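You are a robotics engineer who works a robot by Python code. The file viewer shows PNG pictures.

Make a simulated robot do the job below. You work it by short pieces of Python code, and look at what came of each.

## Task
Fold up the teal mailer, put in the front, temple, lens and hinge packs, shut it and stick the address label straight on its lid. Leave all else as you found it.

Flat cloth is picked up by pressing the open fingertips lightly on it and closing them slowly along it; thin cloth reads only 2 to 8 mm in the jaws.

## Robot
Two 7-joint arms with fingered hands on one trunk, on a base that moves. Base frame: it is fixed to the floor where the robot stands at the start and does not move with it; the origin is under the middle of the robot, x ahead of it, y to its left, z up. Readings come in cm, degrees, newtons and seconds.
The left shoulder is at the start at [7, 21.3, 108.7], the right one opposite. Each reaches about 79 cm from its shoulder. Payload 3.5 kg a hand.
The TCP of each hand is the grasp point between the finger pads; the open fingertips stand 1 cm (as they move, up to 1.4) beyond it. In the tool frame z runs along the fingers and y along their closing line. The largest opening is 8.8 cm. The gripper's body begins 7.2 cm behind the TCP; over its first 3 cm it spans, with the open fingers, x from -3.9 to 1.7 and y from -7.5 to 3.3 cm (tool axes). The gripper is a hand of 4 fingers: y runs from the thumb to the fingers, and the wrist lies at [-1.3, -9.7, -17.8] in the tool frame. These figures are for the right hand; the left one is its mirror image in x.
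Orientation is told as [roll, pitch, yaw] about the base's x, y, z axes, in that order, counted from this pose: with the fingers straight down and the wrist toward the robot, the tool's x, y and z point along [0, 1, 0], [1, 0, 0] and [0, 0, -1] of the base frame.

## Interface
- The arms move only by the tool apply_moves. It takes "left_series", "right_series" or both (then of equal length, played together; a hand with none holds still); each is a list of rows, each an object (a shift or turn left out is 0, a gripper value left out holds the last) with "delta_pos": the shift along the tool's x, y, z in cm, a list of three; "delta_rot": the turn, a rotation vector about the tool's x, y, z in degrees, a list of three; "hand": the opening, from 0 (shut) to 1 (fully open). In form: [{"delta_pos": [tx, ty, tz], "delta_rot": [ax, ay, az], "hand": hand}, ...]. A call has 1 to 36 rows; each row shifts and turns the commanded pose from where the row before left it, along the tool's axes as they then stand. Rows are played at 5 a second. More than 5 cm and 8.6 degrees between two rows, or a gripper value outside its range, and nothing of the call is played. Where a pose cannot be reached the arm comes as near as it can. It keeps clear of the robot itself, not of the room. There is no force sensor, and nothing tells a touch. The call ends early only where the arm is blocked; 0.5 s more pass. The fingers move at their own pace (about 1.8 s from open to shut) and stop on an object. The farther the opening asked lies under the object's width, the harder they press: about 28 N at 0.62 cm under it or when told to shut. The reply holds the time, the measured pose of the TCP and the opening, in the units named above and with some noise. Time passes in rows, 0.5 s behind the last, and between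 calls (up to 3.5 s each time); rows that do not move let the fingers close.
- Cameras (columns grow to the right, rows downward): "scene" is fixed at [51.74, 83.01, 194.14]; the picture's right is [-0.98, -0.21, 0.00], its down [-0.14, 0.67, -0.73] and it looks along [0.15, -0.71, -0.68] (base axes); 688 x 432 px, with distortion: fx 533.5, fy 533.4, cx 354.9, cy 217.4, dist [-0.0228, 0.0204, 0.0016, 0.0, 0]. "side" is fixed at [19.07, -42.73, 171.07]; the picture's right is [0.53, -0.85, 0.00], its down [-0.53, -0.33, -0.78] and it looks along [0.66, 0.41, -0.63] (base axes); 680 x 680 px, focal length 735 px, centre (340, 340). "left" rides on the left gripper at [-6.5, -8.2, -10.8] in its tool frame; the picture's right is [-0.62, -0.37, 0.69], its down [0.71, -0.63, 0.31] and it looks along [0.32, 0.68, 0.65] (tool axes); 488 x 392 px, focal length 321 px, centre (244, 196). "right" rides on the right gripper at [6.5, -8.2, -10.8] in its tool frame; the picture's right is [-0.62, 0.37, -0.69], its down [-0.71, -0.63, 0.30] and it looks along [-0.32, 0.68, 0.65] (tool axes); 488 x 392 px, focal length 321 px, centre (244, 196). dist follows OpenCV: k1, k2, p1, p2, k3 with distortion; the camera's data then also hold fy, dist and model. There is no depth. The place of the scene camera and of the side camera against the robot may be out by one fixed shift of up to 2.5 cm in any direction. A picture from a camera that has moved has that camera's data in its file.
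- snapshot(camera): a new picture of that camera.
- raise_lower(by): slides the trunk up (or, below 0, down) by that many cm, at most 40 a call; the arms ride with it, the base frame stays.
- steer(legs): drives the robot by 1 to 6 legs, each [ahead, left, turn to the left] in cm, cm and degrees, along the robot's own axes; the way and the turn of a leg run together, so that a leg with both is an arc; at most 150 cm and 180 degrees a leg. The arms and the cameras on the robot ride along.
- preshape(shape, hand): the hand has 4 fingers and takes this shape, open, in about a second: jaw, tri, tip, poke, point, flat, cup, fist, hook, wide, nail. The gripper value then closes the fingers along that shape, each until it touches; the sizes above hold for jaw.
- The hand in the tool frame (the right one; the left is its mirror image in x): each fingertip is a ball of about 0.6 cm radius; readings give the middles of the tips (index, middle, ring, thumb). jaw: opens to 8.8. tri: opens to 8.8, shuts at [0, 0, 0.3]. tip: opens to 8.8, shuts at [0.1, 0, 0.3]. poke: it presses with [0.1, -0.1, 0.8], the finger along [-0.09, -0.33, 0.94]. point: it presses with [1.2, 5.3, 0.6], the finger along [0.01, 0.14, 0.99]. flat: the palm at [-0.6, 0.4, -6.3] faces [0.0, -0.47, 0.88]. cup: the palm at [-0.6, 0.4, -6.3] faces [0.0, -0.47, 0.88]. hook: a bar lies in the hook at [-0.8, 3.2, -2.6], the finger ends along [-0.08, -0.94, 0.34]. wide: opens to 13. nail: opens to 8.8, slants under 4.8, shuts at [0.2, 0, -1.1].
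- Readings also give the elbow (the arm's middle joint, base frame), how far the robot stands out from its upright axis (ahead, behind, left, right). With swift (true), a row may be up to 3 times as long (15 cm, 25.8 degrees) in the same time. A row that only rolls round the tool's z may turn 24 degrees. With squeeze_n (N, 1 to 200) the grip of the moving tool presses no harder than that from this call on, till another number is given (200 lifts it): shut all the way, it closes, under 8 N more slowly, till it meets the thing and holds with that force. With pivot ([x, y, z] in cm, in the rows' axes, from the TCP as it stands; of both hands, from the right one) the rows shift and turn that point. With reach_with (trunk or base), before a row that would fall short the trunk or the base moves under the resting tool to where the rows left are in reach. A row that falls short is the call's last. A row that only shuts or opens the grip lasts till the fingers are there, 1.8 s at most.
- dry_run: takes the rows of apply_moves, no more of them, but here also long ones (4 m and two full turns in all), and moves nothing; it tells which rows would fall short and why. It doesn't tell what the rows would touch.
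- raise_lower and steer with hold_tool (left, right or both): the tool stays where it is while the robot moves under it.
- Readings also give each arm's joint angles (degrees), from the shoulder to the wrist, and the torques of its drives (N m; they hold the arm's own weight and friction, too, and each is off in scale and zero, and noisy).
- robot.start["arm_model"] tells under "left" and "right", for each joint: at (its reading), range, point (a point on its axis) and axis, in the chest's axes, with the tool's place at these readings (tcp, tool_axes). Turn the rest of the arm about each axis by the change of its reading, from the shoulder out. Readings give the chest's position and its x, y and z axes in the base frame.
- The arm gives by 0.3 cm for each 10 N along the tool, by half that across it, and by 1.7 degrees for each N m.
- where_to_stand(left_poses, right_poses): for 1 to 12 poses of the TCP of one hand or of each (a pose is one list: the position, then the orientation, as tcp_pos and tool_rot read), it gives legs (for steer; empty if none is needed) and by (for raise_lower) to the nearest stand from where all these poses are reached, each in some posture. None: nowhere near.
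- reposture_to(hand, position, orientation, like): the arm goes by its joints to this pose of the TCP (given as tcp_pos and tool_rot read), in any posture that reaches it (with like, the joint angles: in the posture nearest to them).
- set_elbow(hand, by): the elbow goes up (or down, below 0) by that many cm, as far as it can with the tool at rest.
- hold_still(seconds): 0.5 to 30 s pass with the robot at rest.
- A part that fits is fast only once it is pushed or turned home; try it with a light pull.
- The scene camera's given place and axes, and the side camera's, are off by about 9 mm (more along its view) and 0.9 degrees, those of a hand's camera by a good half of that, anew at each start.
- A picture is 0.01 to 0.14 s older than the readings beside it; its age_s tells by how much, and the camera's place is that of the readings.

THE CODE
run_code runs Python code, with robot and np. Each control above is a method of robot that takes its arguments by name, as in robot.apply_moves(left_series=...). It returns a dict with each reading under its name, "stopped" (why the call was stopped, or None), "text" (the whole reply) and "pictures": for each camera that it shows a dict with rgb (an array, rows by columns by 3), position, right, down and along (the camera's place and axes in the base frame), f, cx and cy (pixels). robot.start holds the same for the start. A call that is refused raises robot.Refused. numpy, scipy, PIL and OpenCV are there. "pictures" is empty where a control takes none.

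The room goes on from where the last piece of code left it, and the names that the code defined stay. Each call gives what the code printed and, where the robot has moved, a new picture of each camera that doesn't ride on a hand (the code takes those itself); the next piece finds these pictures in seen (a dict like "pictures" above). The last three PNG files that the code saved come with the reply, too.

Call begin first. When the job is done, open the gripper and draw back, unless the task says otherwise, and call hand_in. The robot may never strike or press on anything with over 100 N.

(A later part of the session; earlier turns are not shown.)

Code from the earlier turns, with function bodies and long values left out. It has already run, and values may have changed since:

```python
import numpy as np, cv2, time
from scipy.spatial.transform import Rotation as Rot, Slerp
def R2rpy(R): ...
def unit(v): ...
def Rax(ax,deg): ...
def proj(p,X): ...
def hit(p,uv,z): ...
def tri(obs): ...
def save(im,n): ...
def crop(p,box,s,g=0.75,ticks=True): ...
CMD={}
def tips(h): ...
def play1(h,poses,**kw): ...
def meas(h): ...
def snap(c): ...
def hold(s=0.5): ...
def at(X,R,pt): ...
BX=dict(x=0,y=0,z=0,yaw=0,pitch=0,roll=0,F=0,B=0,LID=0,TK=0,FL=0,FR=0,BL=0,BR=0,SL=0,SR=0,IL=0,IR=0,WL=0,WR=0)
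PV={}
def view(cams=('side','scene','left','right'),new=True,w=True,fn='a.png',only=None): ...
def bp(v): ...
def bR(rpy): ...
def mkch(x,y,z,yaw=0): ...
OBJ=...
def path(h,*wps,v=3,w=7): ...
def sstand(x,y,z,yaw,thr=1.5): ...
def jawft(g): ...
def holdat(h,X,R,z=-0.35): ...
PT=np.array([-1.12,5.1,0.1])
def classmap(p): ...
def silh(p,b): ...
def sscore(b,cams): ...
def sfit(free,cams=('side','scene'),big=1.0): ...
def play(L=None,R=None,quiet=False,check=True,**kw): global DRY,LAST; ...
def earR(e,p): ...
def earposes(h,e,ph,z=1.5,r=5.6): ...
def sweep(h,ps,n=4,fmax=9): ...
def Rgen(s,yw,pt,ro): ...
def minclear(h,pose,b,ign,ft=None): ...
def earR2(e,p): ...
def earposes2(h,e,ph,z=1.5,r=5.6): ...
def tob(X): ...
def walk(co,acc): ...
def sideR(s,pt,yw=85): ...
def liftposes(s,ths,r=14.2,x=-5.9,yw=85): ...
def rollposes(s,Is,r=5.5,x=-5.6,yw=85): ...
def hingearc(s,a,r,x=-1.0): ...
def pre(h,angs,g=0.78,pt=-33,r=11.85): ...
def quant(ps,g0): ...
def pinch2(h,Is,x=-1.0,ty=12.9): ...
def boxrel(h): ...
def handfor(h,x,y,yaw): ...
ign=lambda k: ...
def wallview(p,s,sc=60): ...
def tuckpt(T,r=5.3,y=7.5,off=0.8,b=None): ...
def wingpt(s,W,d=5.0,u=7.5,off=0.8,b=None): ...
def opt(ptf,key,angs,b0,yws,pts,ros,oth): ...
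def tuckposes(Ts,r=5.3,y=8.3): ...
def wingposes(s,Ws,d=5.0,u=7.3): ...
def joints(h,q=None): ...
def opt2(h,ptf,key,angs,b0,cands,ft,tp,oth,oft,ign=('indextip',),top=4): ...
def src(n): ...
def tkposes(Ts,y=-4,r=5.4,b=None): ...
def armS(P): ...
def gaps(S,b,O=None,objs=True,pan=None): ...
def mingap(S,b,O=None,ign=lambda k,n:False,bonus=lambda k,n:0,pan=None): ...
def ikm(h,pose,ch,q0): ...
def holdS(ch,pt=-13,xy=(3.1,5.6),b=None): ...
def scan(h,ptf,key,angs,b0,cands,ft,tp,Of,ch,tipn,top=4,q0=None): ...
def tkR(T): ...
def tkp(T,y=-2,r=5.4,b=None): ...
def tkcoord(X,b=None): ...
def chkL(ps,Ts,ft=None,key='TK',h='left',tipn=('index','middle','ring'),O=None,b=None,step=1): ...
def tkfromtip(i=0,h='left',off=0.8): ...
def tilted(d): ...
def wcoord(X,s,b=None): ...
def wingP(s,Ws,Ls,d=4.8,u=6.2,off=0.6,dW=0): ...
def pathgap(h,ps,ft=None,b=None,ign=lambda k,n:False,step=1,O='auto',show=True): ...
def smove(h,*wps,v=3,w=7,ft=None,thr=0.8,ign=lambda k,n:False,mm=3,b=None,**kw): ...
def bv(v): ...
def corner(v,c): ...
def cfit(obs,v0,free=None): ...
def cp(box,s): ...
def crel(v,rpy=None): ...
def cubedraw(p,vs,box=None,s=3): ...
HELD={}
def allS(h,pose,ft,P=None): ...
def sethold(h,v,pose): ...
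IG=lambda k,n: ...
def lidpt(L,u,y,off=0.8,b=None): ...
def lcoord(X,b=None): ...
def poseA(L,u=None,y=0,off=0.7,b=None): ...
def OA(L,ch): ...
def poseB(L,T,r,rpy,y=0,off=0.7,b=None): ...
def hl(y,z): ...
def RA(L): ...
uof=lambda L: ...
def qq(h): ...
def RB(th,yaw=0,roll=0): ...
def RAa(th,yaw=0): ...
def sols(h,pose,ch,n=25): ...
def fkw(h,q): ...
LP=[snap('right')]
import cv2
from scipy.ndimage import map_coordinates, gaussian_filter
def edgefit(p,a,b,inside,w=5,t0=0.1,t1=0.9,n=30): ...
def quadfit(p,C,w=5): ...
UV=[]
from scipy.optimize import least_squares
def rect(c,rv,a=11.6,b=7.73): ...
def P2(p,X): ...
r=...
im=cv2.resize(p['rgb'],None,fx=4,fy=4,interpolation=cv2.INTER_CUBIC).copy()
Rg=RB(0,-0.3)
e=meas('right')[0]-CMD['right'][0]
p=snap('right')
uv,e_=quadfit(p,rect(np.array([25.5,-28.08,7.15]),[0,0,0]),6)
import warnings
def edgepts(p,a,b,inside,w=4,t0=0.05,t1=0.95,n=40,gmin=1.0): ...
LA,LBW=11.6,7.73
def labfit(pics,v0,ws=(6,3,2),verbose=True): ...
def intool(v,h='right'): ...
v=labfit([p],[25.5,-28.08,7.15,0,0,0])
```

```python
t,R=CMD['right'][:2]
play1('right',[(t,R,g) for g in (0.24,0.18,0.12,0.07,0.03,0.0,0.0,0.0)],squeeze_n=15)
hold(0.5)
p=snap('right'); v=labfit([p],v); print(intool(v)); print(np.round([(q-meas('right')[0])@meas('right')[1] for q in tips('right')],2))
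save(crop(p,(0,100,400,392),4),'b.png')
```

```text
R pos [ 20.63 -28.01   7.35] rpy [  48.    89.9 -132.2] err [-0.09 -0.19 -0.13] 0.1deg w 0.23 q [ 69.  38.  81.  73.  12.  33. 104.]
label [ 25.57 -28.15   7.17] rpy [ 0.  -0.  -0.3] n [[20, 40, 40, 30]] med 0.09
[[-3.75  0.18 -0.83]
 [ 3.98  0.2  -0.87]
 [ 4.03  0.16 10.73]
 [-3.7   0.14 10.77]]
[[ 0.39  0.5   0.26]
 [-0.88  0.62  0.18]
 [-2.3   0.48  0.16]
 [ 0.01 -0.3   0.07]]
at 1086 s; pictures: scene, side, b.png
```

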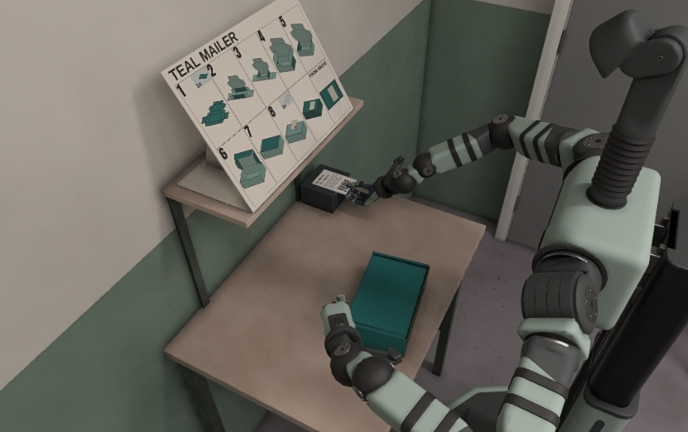

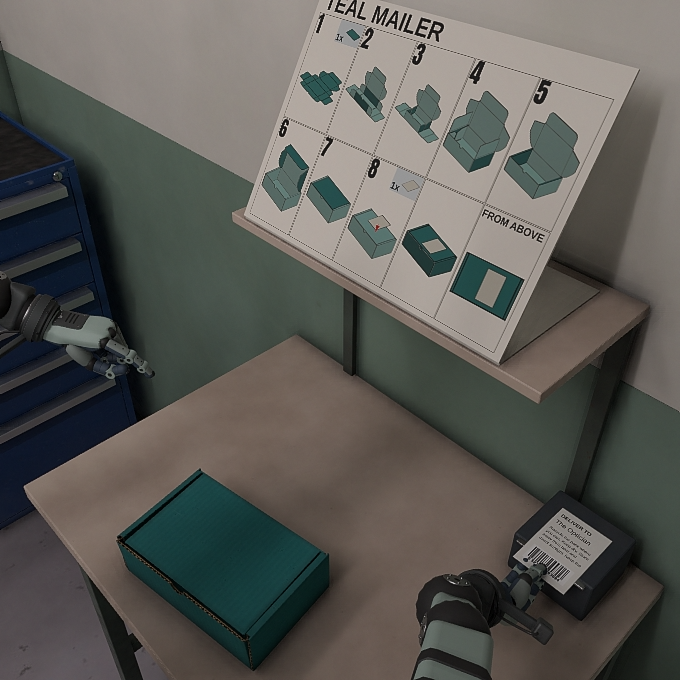

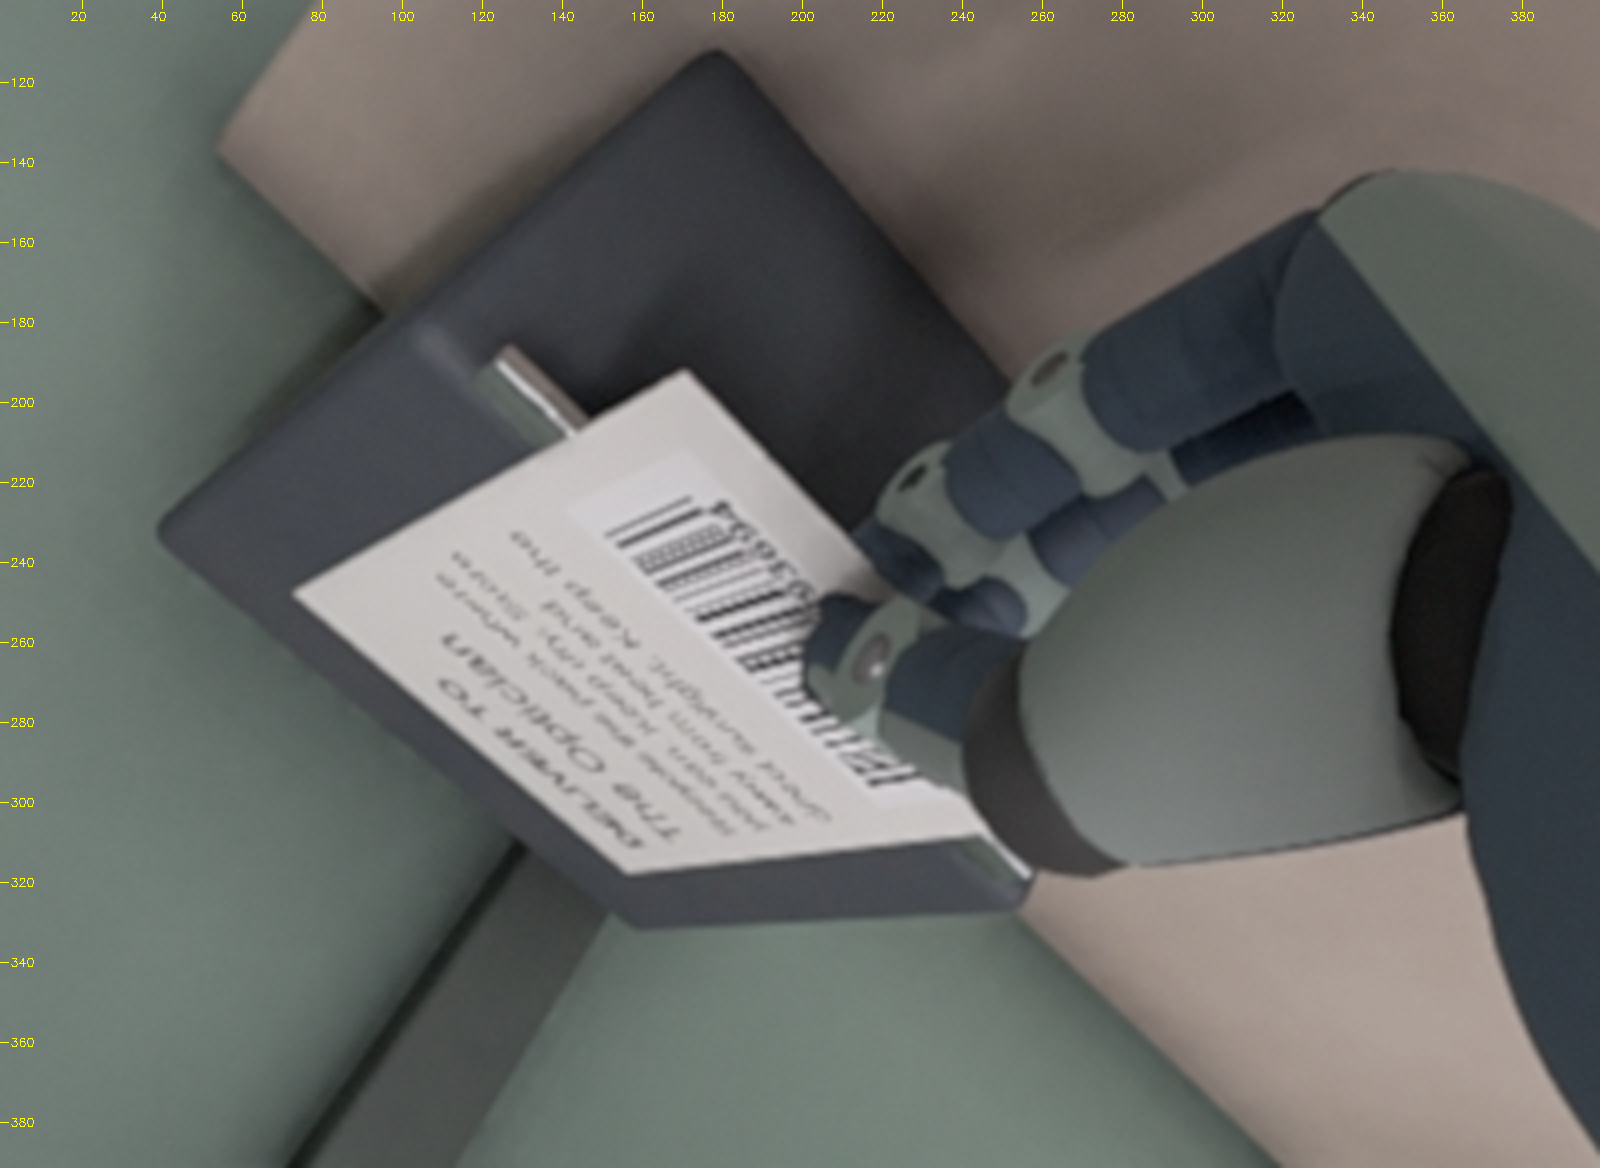

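```python
t0_,R0_=[np.array(x) for x in CMD['right'][:2]]
piv=t0_+R0_@np.array([0,0.15,10.7])
def peel(a,up=0,back=0):
    D=Rax([0,1,0],a); return (piv+D@(t0_-piv)+np.array([-back,0,up]),D@R0_)
play1('right',[peel(a) for a in (1,2,3,4,5,6)])
hold(0.5)
p=snap('right'); v1=labfit([p],np.r_[v[:3]+[0,0,0.55],0,np.radians(5.5),0],ws=(8,4,2)); print(intool(v1)); print(np.round([(q-meas('right')[0])@meas('right')[1] for q in tips('right')],2))
save(crop(p,(0,100,400,392),4),'b.png')
save(crop(snap('scene'),(295,145,415,225),12),'c.png')
```

```text
R pos [ 20.81 -27.93   8.5 ] rpy [   1.4   83.9 -179.1] err [ 0.02 -0.11 -0.1 ] 0.2deg w 0.09 q [ 72.  37.  85.  72.  26.  31. 108.]
label [ 26.04 -27.73   7.5 ] rpy [8.4 2.8 2. ] n [[23, 40, 24, 3]] med 0.1
[[-3.81  0.19 -0.68]
 [ 3.83  1.31 -0.3 ]
 [ 3.35  0.66 11.28]
 [-4.29 -0.45 10.9 ]]
[[ 0.58  0.57  0.3 ]
 [-0.92  0.49  0.21]
 [-2.25  0.25  0.02]
 [ 0.12 -0.18  0.07]]
at 1088 s; pictures: scene, side, b.png, c.png
```

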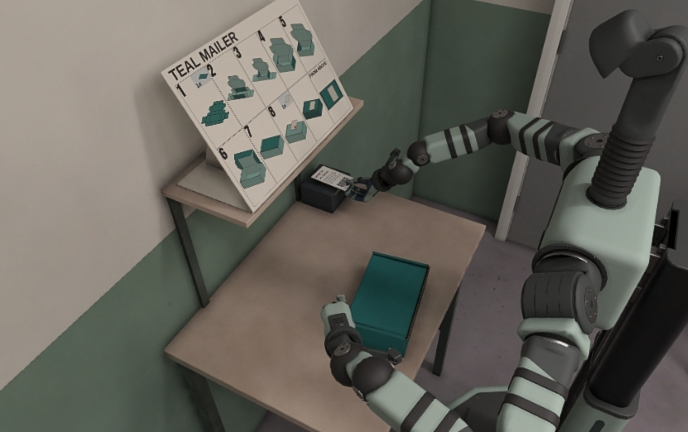

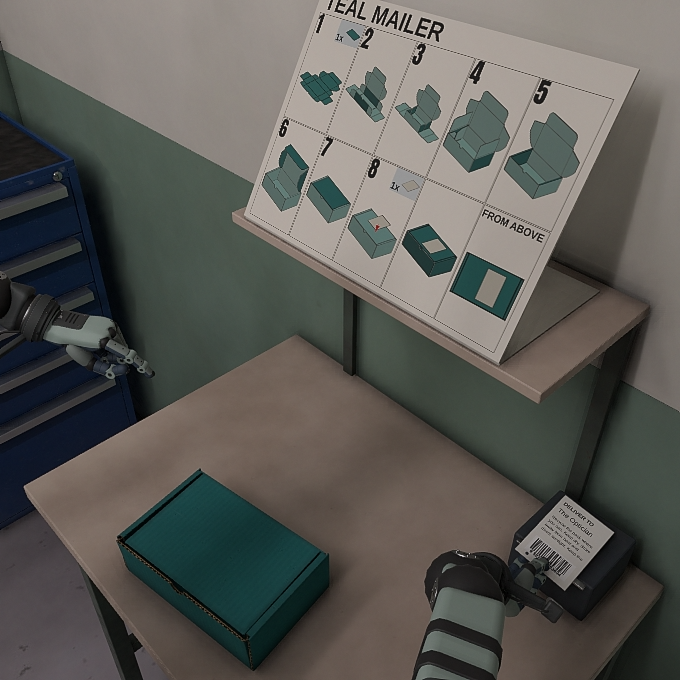

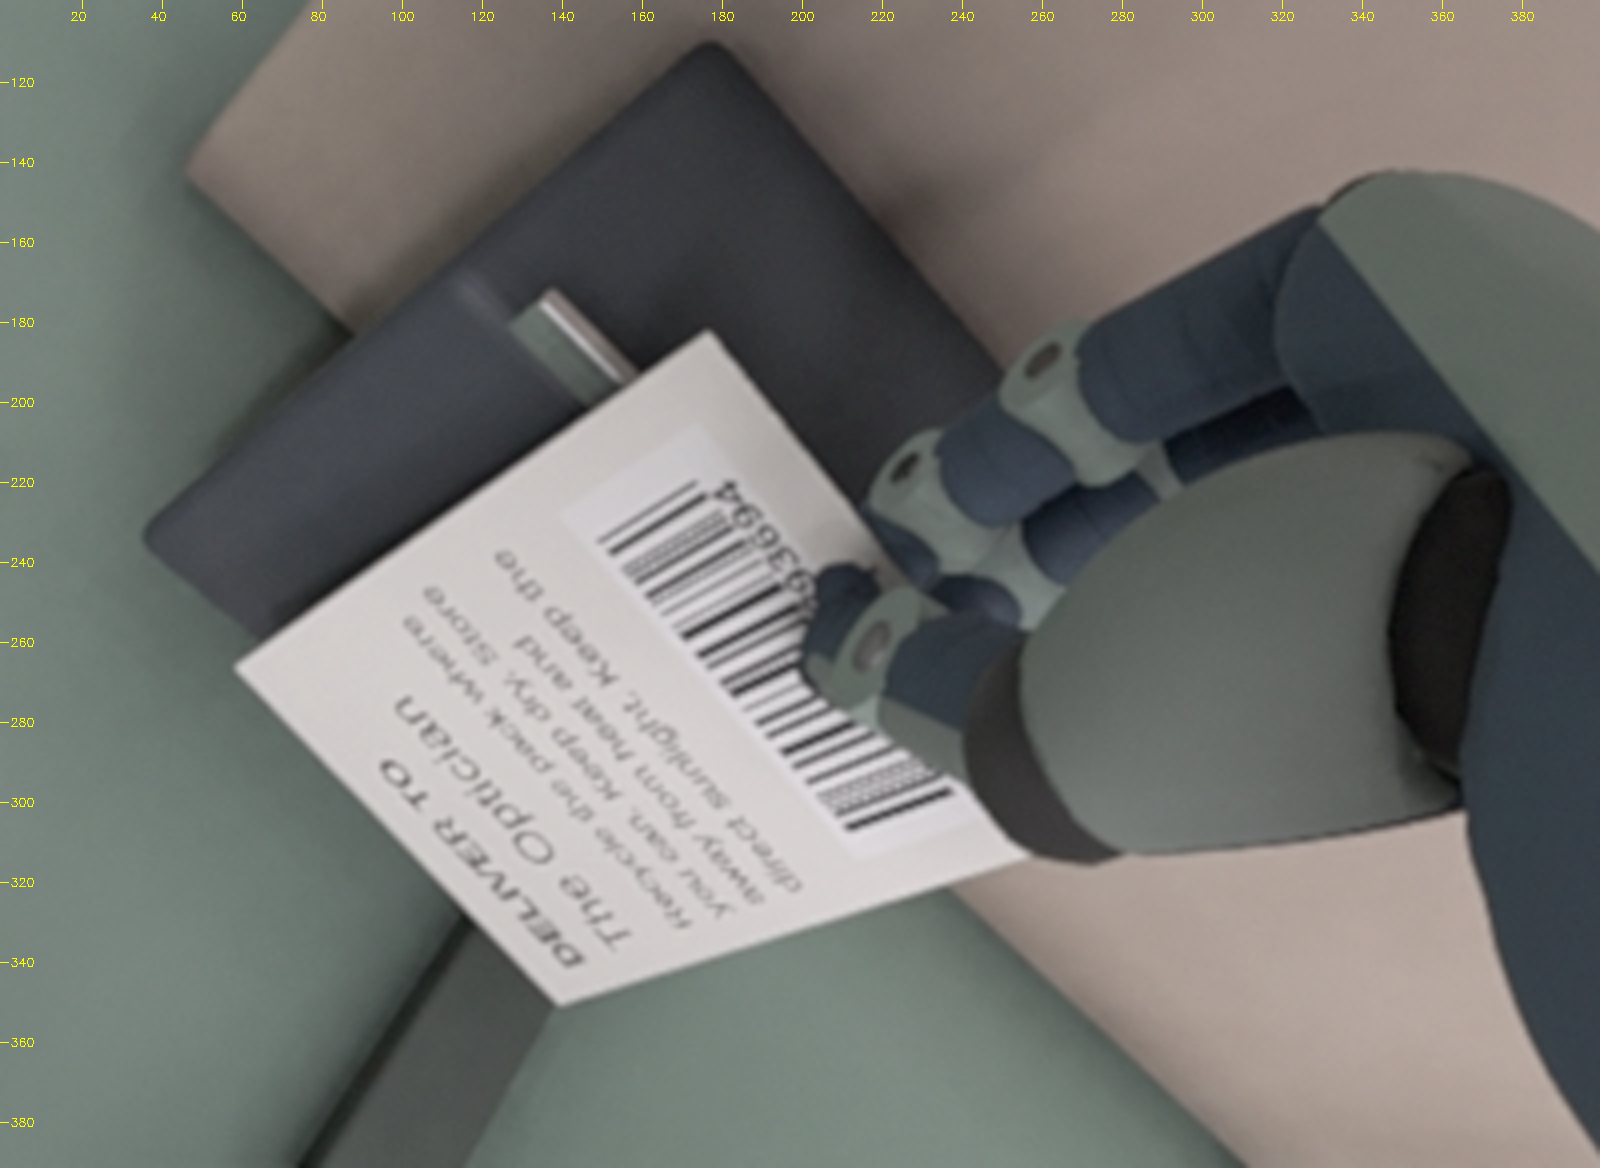

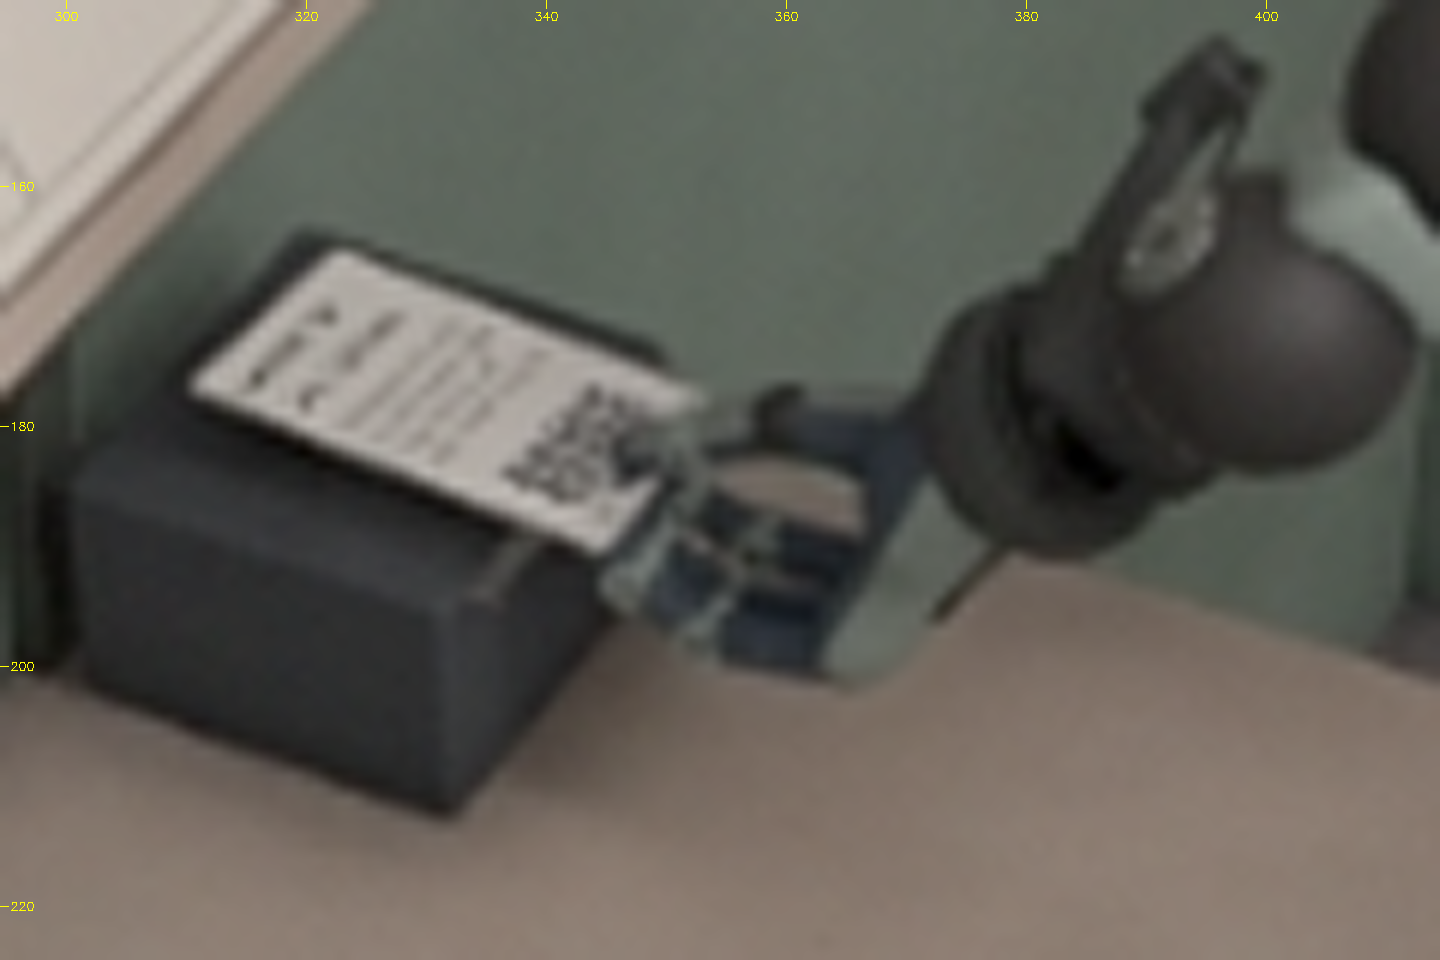

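```python
C4=cp((0,100),4)
uv3=np.array([C4(709,331),C4(234,667),C4(558,1007)])
r=least_squares(lambda v:np.r_[(P2(p,rect(v[:3],v[3:],LA,LBW)[1:])-uv3).ravel(),0.01*v[3:]],np.r_[25.6,-28,9,0.14,-0.1,0])
v1=labfit([p],r.x,ws=(5,3,2)); print(intool(v1))
def vtool(v,h='right'):
    t,R=meas(h); return (v[:3]-t)@R, R.T@Rot.from_rotvec(v[3:]).as_matrix()
def vworld(LT,pose=None):
    t,R=pose or meas('right'); return np.r_[t+R@LT[0],Rot.from_matrix(R@LT[1]).as_rotvec()]
LT=vtool(v1)
t,R=CMD['right'][:2]
play1('right',path('right',(t+np.array([-1,0,3.0]),R),(t+np.array([-10,2,8.0]),R),v=1.2))
hold(1.0)
p=snap('right'); v1=labfit([p],vworld(LT),ws=(8,4,2)); print(intool(v1)); LT=vtool(v1)
save(crop(p,(0,100,400,392),4),'b.png')
```

```text
label [ 25.73 -27.95   8.59] rpy [ 8.2 -5.   0.4] n [[22, 40, 40, 35]] med 0.09
[[-3.74 -0.06 -0.97]
 [ 3.91  1.03 -0.65]
 [ 3.74 -1.19 10.74]
 [-3.91 -2.28 10.41]]
R pos [ 10.91 -26.11  16.49] rpy [   1.2   84.  -179. ] err [ 0.12 -0.3  -0.11] 0.1deg w 0.19 q [ 77.  51.  92. 108.  49.  46. 128.]
label [ 15.89 -26.06  16.41] rpy [ 9.1 -4.4 -0.3] n [[16, 40, 40, 36]] med 0.09
[[-3.88 -0.04 -0.88]
 [ 3.75  1.19 -0.68]
 [ 3.78 -0.89 10.73]
 [-3.85 -2.12 10.53]]
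at 1092 s; pictures: scene, side, b.png
```

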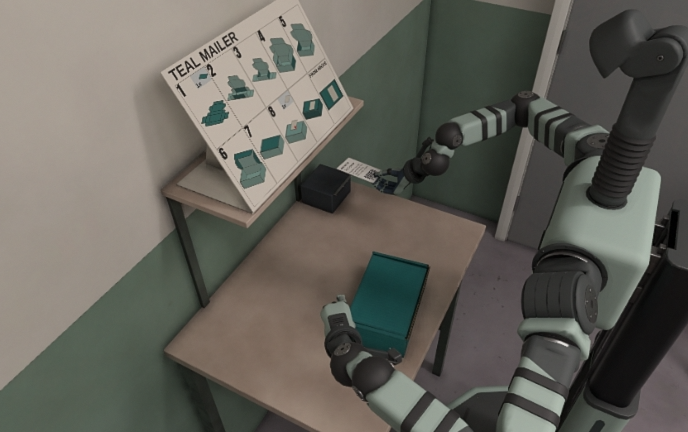

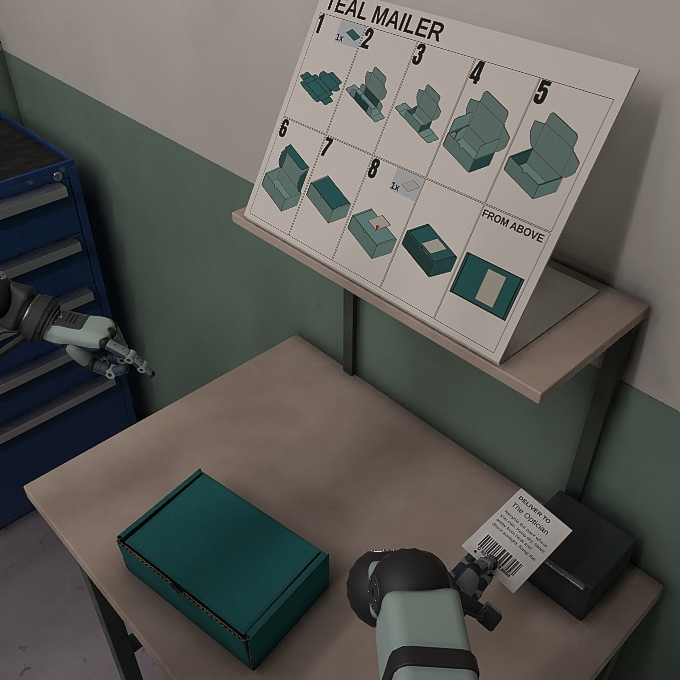

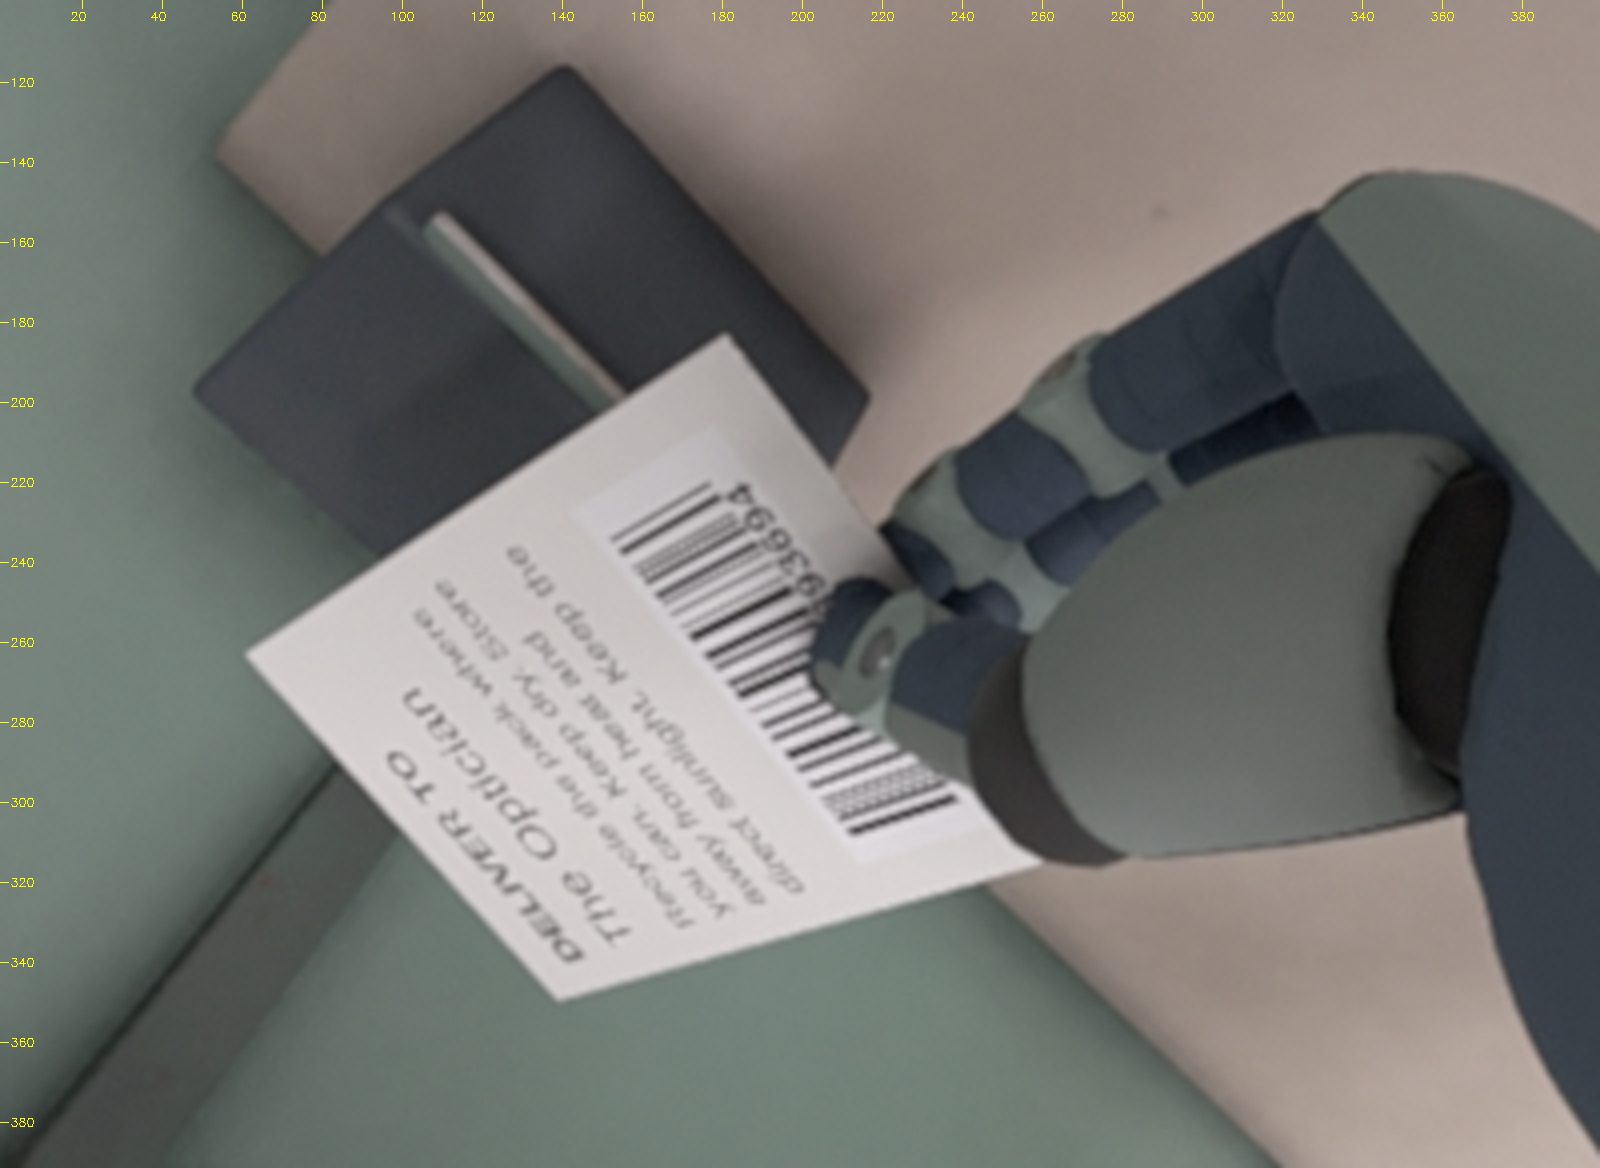

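```python
src=np.float32([[826,612],[1166,776],[1050,1025],[720,845]]); dst=np.float32([[7.6,11.9],[7.6,-11.9],[-7.6,-11.9],[-7.6,11.9]])
Hm=cv2.getPerspectiveTransform(src,dst)
Lb=cv2.perspectiveTransform(np.float32([[[952,711],[1059,765],[976,948],[868,890]]]),Hm)[0]; print(np.round(Lb,2),Lb.mean(0))
sd=snap('side'); sc=snap('scene')
A=cp((105,455),6); Bc=cp((335,245),10)
for k,(a,b) in {'lidBR':((1297,580),(382,100)),'lidFR':((838,1077),(915,238)),'lidFL':((120,523),(708,915)),'wallBR':((1343,592),(380,66)),'wallFR':((868,1110),(940,200)),'wallFL':((72,492),(722,950))}.items():
    r=tri([(sd,A(*a)),(sc,Bc(*b))]); print(k,np.round(tob(r[0]),2),r[1])
print('lidBL',np.round(tob(np.array(hit(sd,A(590,107),7.3))),2),'lidFL',np.round(tob(np.array(hit(sd,A(120,523),7.1))),2))
def labpose(al,dz=0.0,cx=0.3,cy=-1.9,zl=7.2,dyaw=0):
    Rl=Rax([0,0,1],BX['yaw']+dyaw)@Rax([0,1,0],al); far=bp([cx+LA/2,cy,zl+dz]); c=far-Rl@np.array([LA/2,0,0])
    R=Rl@LT[1].T; return c-R@LT[0],R
pr=labpose(18); print(np.round(tob(pr[0]),2),R2rpy(pr[1]))
def poseP(x,y,z,rpy=(-5,5,-70)):
    Rq=bR(rpy); return at(bp([x,y,z]),Rq,PT),Rq
pl=poseP(5.3,-1.9,8.2)
for st in [(-49,-3,41,0),(-55,-3,42,0),(-55,0,44,10),(-58,0,44,10),(-58,5,44,0),(-55,5,45,10),(-60,-3,44,10)]:
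    ch=mkch(*st)
    qr,mr,Pr=ikm('right',pr,ch,qq('right')); ql,ml,Pl_=ikm('left',pl,ch,np.array([100,45,55,88,29,-21,-103.]))
    g=mingap(allS('left',pl,'point',Pl_),BX,allS('right',pr,jawft(0.1),Pr),ign=lambda k,n:k!='other')
    print(st,round(mr),np.round(qr),round(ml),np.round(ql),g)
print(mingap(allS('right',pr,jawft(0.1)),BX,None))
```

```text
[[ 5.63  1.66]
 [ 5.55 -5.81]
 [-5.77 -5.91]
 [-5.78  1.76]] [-0.09 -2.07]
lidBR [  7.02 -11.05   7.41] [0.09, 0.09]
lidFR [ -7.28 -10.81   7.11] [0.03, 0.03]
lidFL [-7.11 10.64  7.13] [0.04, 0.04]
wallBR [  7.35 -12.08   7.52] [0.06, 0.06]
wallFR [ -7.62 -11.92   7.51] [0.07, 0.07]
wallFL [-7.54 11.75  7.65] [0.1, 0.1]
lidBL [ 7.49 10.84  7.3 ] lidFL [-7.13 10.66  7.1 ]
[-3.97 -1.9  10.76] [  17.8    60.2  -151.72]
(-49, -3, 41, 0) -63 [ 93. -12.  71. 110.  83.  25. 171.] 41 [101.  37.  53. 103.  27.  -5. -83.] (6.6, ('other', 'thumbtip'))
(-55, -3, 42, 0) -20 [ 87.  -6.  75.  97.  83.  28. 171.] 53 [ 98.  30.  52.  85.  25. -15. -85.] (6.6, ('other', 'thumbtip'))
(-55, 0, 44, 10) -39 [ 87.   9.  70. 111.  83.  33. 171.] 32 [ 91.   9.  56.  68.  26. -19. -87.] (6.6, ('other', 'thumbtip'))
(-58, 0, 44, 10) -15 [ 86.  12.  72. 105.  82.  32. 171.] 26 [ 90.   3.  53.  56.  24. -27. -86.] (6.6, ('other', 'thumbtip'))
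(-58, 5, 44, 0) 1 [ 90.   9.  67. 104.  73.  30. 171.] 37 [ 92.  14.  56.  69.  25. -17. -82.] (6.6, ('other', 'thumbtip'))
(-55, 5, 45, 10) -27 [ 86.  18.  67. 117.  82.  37. 171.] 25 [ 88.   2.  59.  63.  28. -18. -85.] (6.6, ('other', 'thumbtip'))
(-60, -3, 44, 10) -6 [ 86.   7.  73.  95.  79.  30. 171.] 25 [ 90.   2.  47.  48.  18. -35. -85.] (6.6, ('other', 'thumbtip'))
(0.94, ('LID', 'middle'))
at 1092 s; pictures: none, as the robot has not moved
```

```python
res=[]
q_r0=np.array([78,50,85,95,40,35,120.]); q_l0=np.array([100,45,55,88,29,-21,-103.])
pr=labpose(17,cx=0.1,cy=-2.05); pr2=(pr[0]+bv([-4,0,1.2]),pr[1])
for x in(-50,-55,-60,-65):
  for y in(-20,-14,-8,-2,4):
    for z in(36,40,45):
      for yw in(-20,-10,0,10,20):
        ch=mkch(x,y,z,yw)
        if np.hypot(x+15.3,y+34)<35: continue
        qr,mr,Pr=ikm('right',pr,ch,q_r0)
        if mr<8: continue
        _,mr2,_=ikm('right',pr2,ch,qr)
        best=(-99,None,None)
        for rp in[(-5,5,-70),(-5,-10,-60),(0,-15,-45)]:
            ql,ml,Pl_=ikm('left',poseP(5.3,-2,8.2,rp),ch,q_l0)
            if ml>best[0]: best=(ml,rp,ql)
        res.append((round(min(mr,mr2,best[0])),(x,y,z,yw),round(mr),round(mr2),round(best[0]),best[1],np.round(qr).astype(int).tolist()))
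res.sort(key=lambda r:-r[0])
for r in res[:15]: print(r)
```

```text
(16, (-65, 4, 45, -10), 19, 16, 58, (0, -15, -45), [82, -4, 76, 72, 65, 29, 140])
(12, (-65, 4, 40, -10), 18, 12, 60, (-5, -10, -60), [93, -5, 71, 79, 66, 19, 149])
(10, (-60, 4, 45, -20), 10, 12, 57, (-5, 5, -70), [79, -13, 78, 75, 69, 33, 140])
(9, (-60, 4, 40, -20), 9, 10, 53, (-5, 5, -70), [92, -14, 74, 81, 69, 22, 151])
(9, (-65, -2, 45, -10), 9, 11, 65, (-5, -10, -60), [74, -14, 87, 57, 69, 37, 131])
(9, (-65, 4, 36, -10), 17, 9, 61, (-5, -10, -60), [101, -5, 69, 82, 67, 13, 154])
(8, (-65, -8, 45, 0), 10, 8, 60, (0, -15, -45), [74, -13, 88, 55, 73, 39, 139])
(8, (-65, -2, 45, 0), 14, 8, 53, (0, -15, -45), [82, -3, 76, 73, 70, 30, 150])
(8, (-65, 4, 45, 0), 18, 8, 45, (0, -15, -45), [86, 8, 71, 85, 66, 29, 152])
(6, (-60, -2, 45, -10), 10, 6, 59, (-5, 5, -70), [79, -13, 78, 74, 73, 34, 151])
(6, (-60, 4, 36, -20), 9, 6, 50, (-5, 5, -70), [101, -14, 73, 85, 69, 15, 155])
(5, (-60, 4, 45, -10), 15, 5, 57, (-5, -10, -60), [84, -3, 72, 87, 69, 31, 154])
(5, (-65, -8, 40, 0), 8, 5, 59, (0, -15, -45), [89, -15, 75, 63, 74, 21, 154])
(4, (-65, -14, 45, 10), 8, 4, 50, (0, -15, -45), [73, -12, 93, 50, 76, 43, 142])
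(3, (-55, 4, 45, -20), 11, 3, 44, (-5, 5, -70), [82, -12, 73, 89, 73, 34, 156])
at 1092 s; pictures: none, as the robot has not moved
```

```python
res=[]
for x in(-60,-65,-70,-75):
  for y in(0,6,12,18):
    for z in(41,45):
      for yw in(-30,-20,-10,0,10):
        ch=mkch(x,y,z,yw)
        qr,mr,Pr=ikm('right',pr,ch,q_r0)
        if mr<12: continue
        _,mr2,_=ikm('right',pr2,ch,qr)
        best=(-99,None,None)
        for rp in[(-5,5,-70),(-5,-10,-60),(0,-15,-45)]:
            ql,ml,Pl_=ikm('left',poseP(5.3,-2,8.2,rp),ch,q_l0)
            if ml>best[0]: best=(ml,rp,ql)
        res.append((round(min(mr,mr2,best[0])),(x,y,z,yw),round(mr),round(mr2),round(best[0]),best[1],np.round(qr).astype(int).tolist()))
res.sort(key=lambda r:-r[0])
for r in res[:15]: print(r)
```

```text
(31, (-70, 18, 45, -10), 32, 32, 31, (0, -15, -45), [87, 14, 68, 73, 52, 19, 125])
(30, (-70, 18, 41, -10), 31, 30, 34, (0, -15, -45), [95, 13, 64, 78, 53, 14, 131])
(29, (-65, 18, 45, -10), 30, 29, 37, (0, -15, -45), [89, 19, 66, 90, 54, 25, 134])
(28, (-65, 18, 41, -20), 28, 28, 55, (-5, -10, -60), [94, 5, 67, 82, 55, 17, 132])
(28, (-65, 18, 45, -20), 28, 29, 53, (-5, -10, -60), [85, 5, 70, 77, 54, 22, 125])
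(27, (-60, 18, 45, -20), 28, 27, 57, (-5, -10, -60), [88, 10, 67, 92, 56, 27, 135])
(26, (-70, 12, 45, -10), 27, 26, 42, (0, -15, -45), [84, 5, 72, 68, 57, 21, 127])
(25, (-70, 12, 41, -10), 26, 25, 44, (0, -15, -45), [92, 4, 68, 73, 58, 15, 134])
(24, (-65, 18, 41, -10), 29, 24, 39, (0, -15, -45), [97, 18, 62, 94, 55, 20, 140])
(23, (-65, 12, 45, -10), 25, 23, 47, (0, -15, -45), [87, 9, 69, 84, 59, 26, 139])
(23, (-70, 12, 45, 0), 28, 25, 23, (0, -15, -45), [88, 19, 68, 82, 56, 24, 137])
(23, (-75, 6, 41, 0), 24, 23, 23, (0, -15, -45), [90, 4, 69, 60, 60, 13, 133])
(22, (-60, 18, 41, -20), 27, 22, 52, (-5, -10, -60), [97, 9, 65, 97, 57, 22, 141])
(22, (-65, 18, 45, 0), 30, 24, 22, (0, -15, -45), [91, 32, 62, 100, 54, 29, 140])
(22, (-70, 18, 41, -20), 22, 28, 50, (0, -15, -45), [90, -1, 69, 62, 54, 11, 121])
at 1092 s; pictures: none, as the robot has not moved
```

```python
ch=mkch(-61,12,45,-14)
qr,mr,Pr=ikm('right',pr,ch,q_r0); _,mr2,_=ikm('right',pr2,ch,qr); print(mr,mr2,np.round(qr))
sstand(-61,12,45,-14)
p=snap('right'); v1=labfit([p],vworld(LT),ws=(8,4,2)); print(intool(v1)); LT=vtool(v1)
view(new=True)
```

```text
22.76771632743211 17.313951046725435 [ 87.   6.  69.  91.  61.  29. 144.]
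chest [-60.97  12.03  44.77]
L pos [-11.5   29.45  25.2 ] rpy [ -0.2 -25.  -63.1] err [0. 0. 0.] 0.0deg w 8.09 q [ 147.  100.   33.  118.   37.  -19. -110.]
R pos [ -8.5  -24.45  20.53] rpy [  1.5  84.  167.3] err [0. 0. 0.] 0.0deg w 0.24 q [ 76.  51.  93. 108.  50.  46. 128.]
label [ -3.69 -25.54  20.55] rpy [  8.6  -4.3 -13.9] n [[22, 40, 40, 35]] med 0.1
[[-3.91 -0.07 -0.93]
 [ 3.73  1.08 -0.69]
 [ 3.67 -0.99 10.73]
 [-3.97 -2.14 10.48]]
at 1095 s; pictures: scene, side, a.png
```

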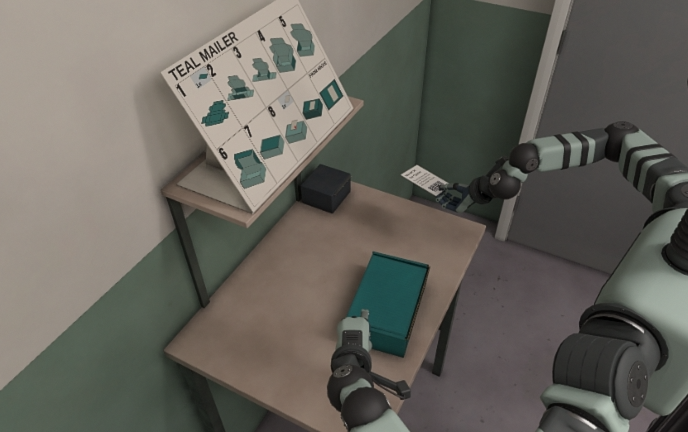

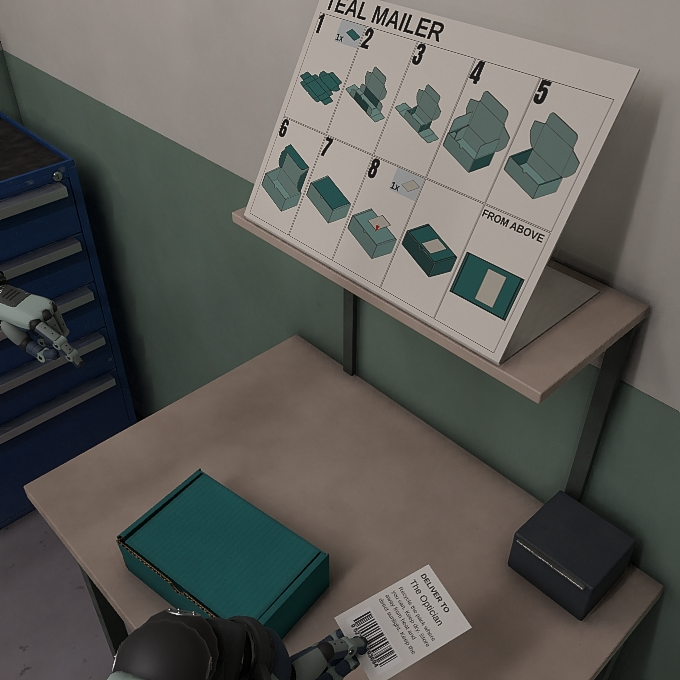

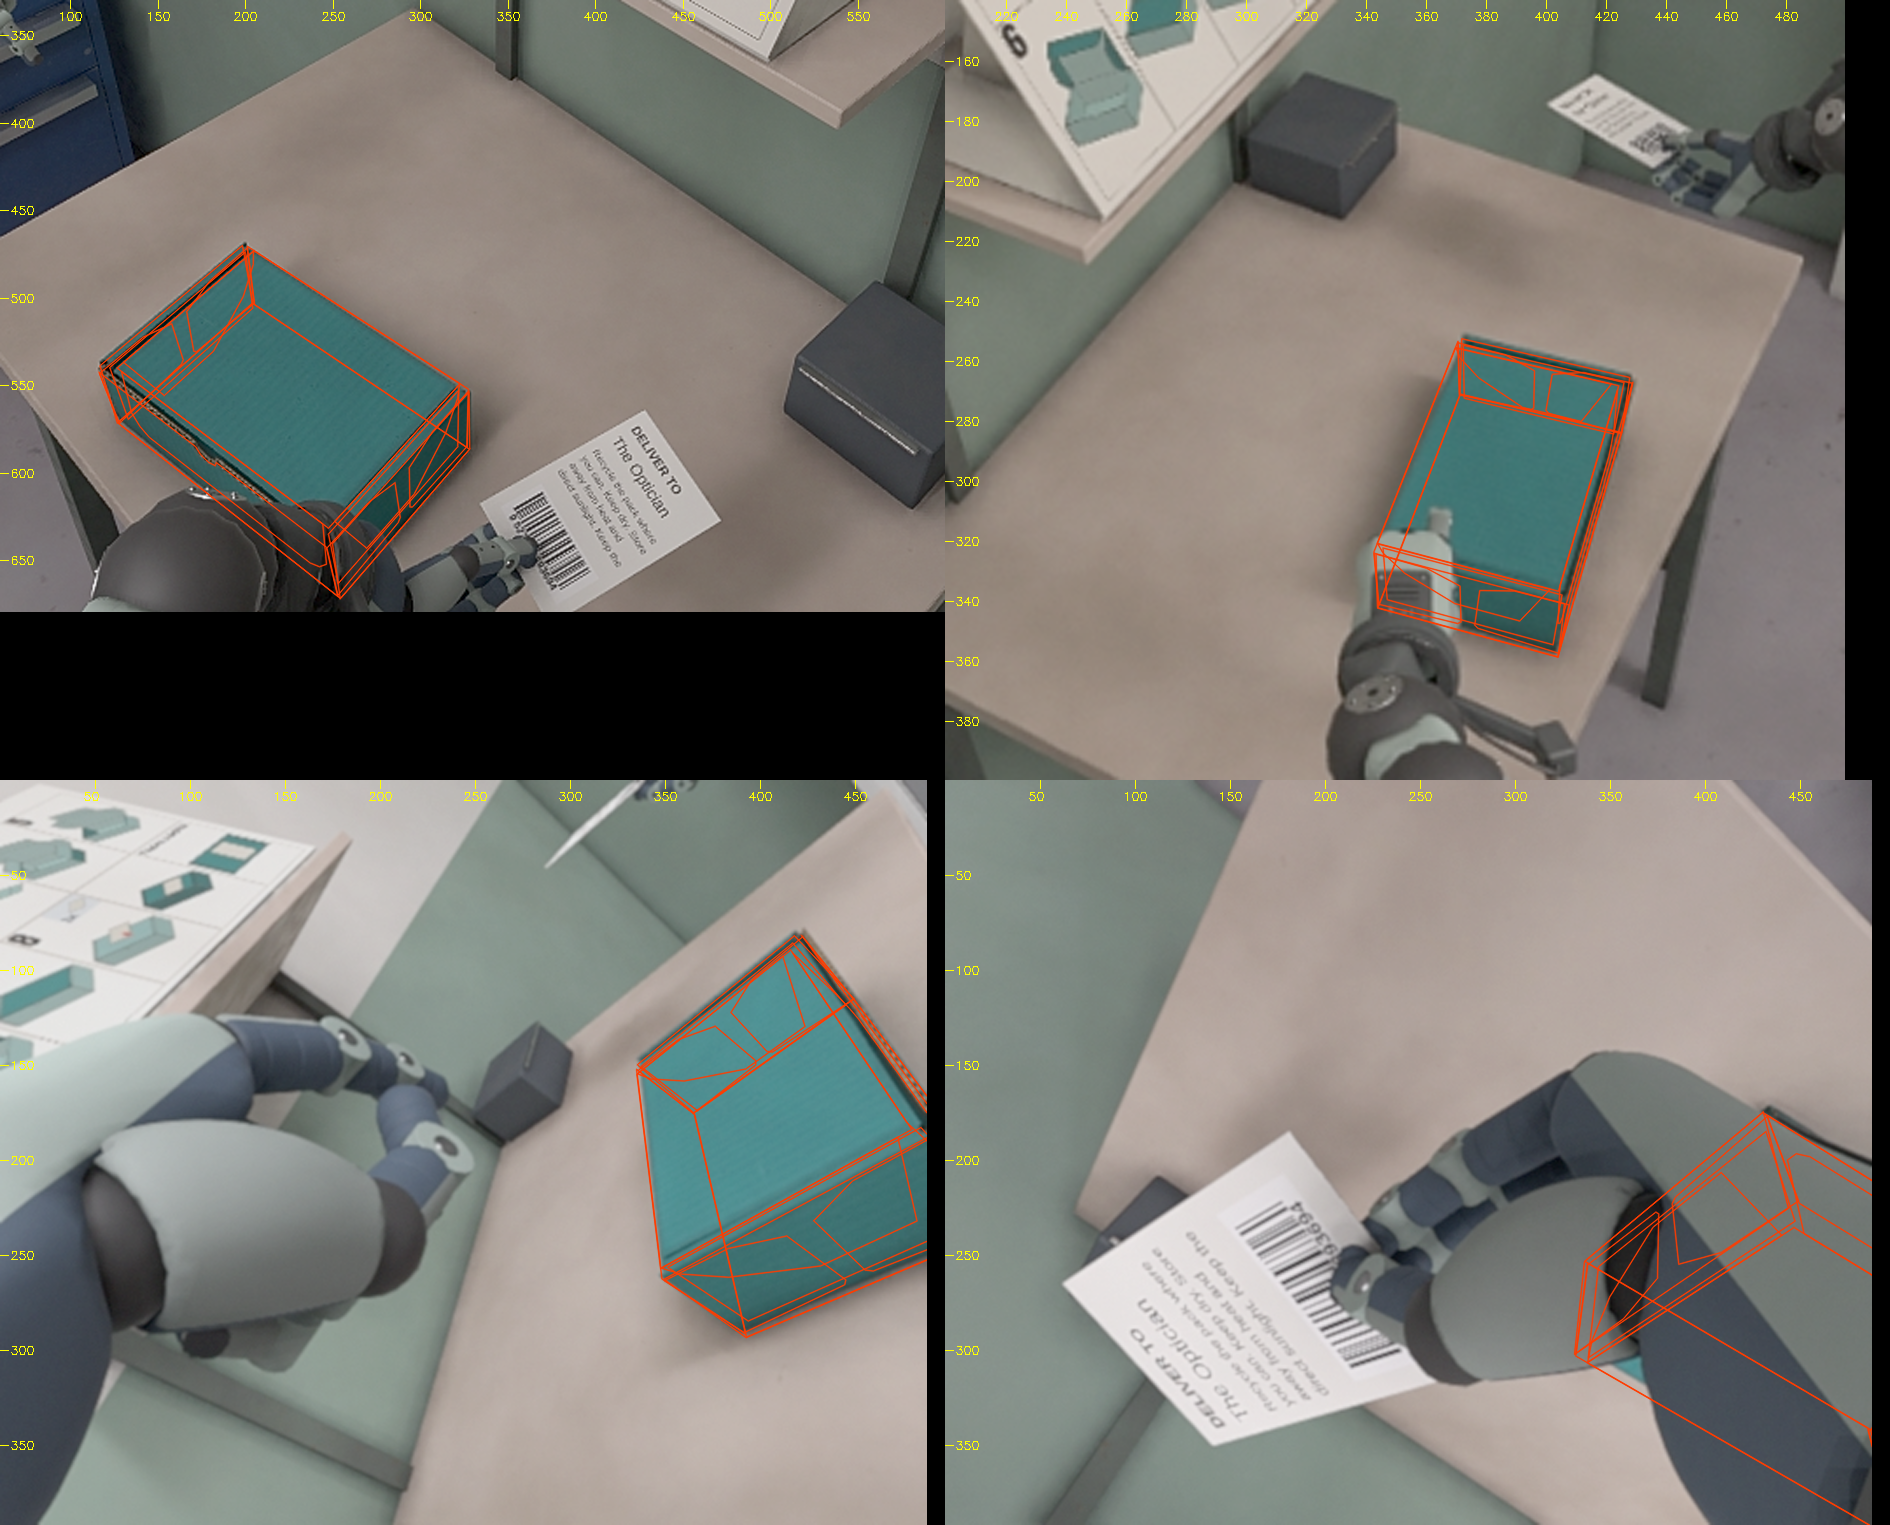

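```python
def setlab():
    G=np.array([[a,b,0] for a in np.linspace(-LA/2,LA/2,9) for b in np.linspace(-LBW/2,LBW/2,6)])
    HELD['right']=(G@LT[1].T+LT[0],0.05)
setlab()
CX,CY=0.05,-2.0
pa=labpose(12,dz=5,cx=CX,cy=CY-10); pb=labpose(17,dz=2.5,cx=CX,cy=CY)
smove('right',pa,pb,ft=jawft(0),thr=1.5,v=2,w=4)
rP=(-5,-10,-60)
smove('left',poseP(6,12,16,rP),poseP(6.5,5.5,12,rP),ft='point',thr=1.5)
hold(0.5)
view(new=True,w=False)
v1=labfit([PV['right']],vworld(LT),ws=(8,4,2)); print(intool(v1)); LT=vtool(v1)
print(np.round([tob(c) for c in rect(v1[:3],v1[3:],LA,LBW)],2))
```

```text
right gap (2.31, ('LID', 'pack'), 14) of 15 margin 22
R pos [-10.25   0.55  13.14] rpy [  18.4   61.2 -151.7] err [0.06 0.07 0.13] 0.3deg w 0.24 q [ 82.   9.  82.  93.  74.  34. 143.]
left gap (3.73, ('other', 'indextip'), 8) of 9 margin 27
L pos [-3.19 14.53 10.96] rpy [ -4.9 -10.2 -50.4] err [0.09 0.22 0.01] 0.2deg w 8.09 q [103.  40.  34.  96.  -4.   4. -72.]
label [-5.78  1.42 11.29] rpy [-2.  17.7 10. ] n [[21, 40, 40, 35]] med 0.1
[[-3.97  0.06 -0.98]
 [ 3.7   0.96 -0.74]
 [ 3.58 -1.01 10.69]
 [-4.09 -1.91 10.45]]
[[-5.26  1.96 12.92]
 [-5.13 -5.76 13.18]
 [ 5.92 -5.7   9.66]
 [ 5.79  2.02  9.4 ]]
at 1102 s; pictures: scene, side, a.png
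```

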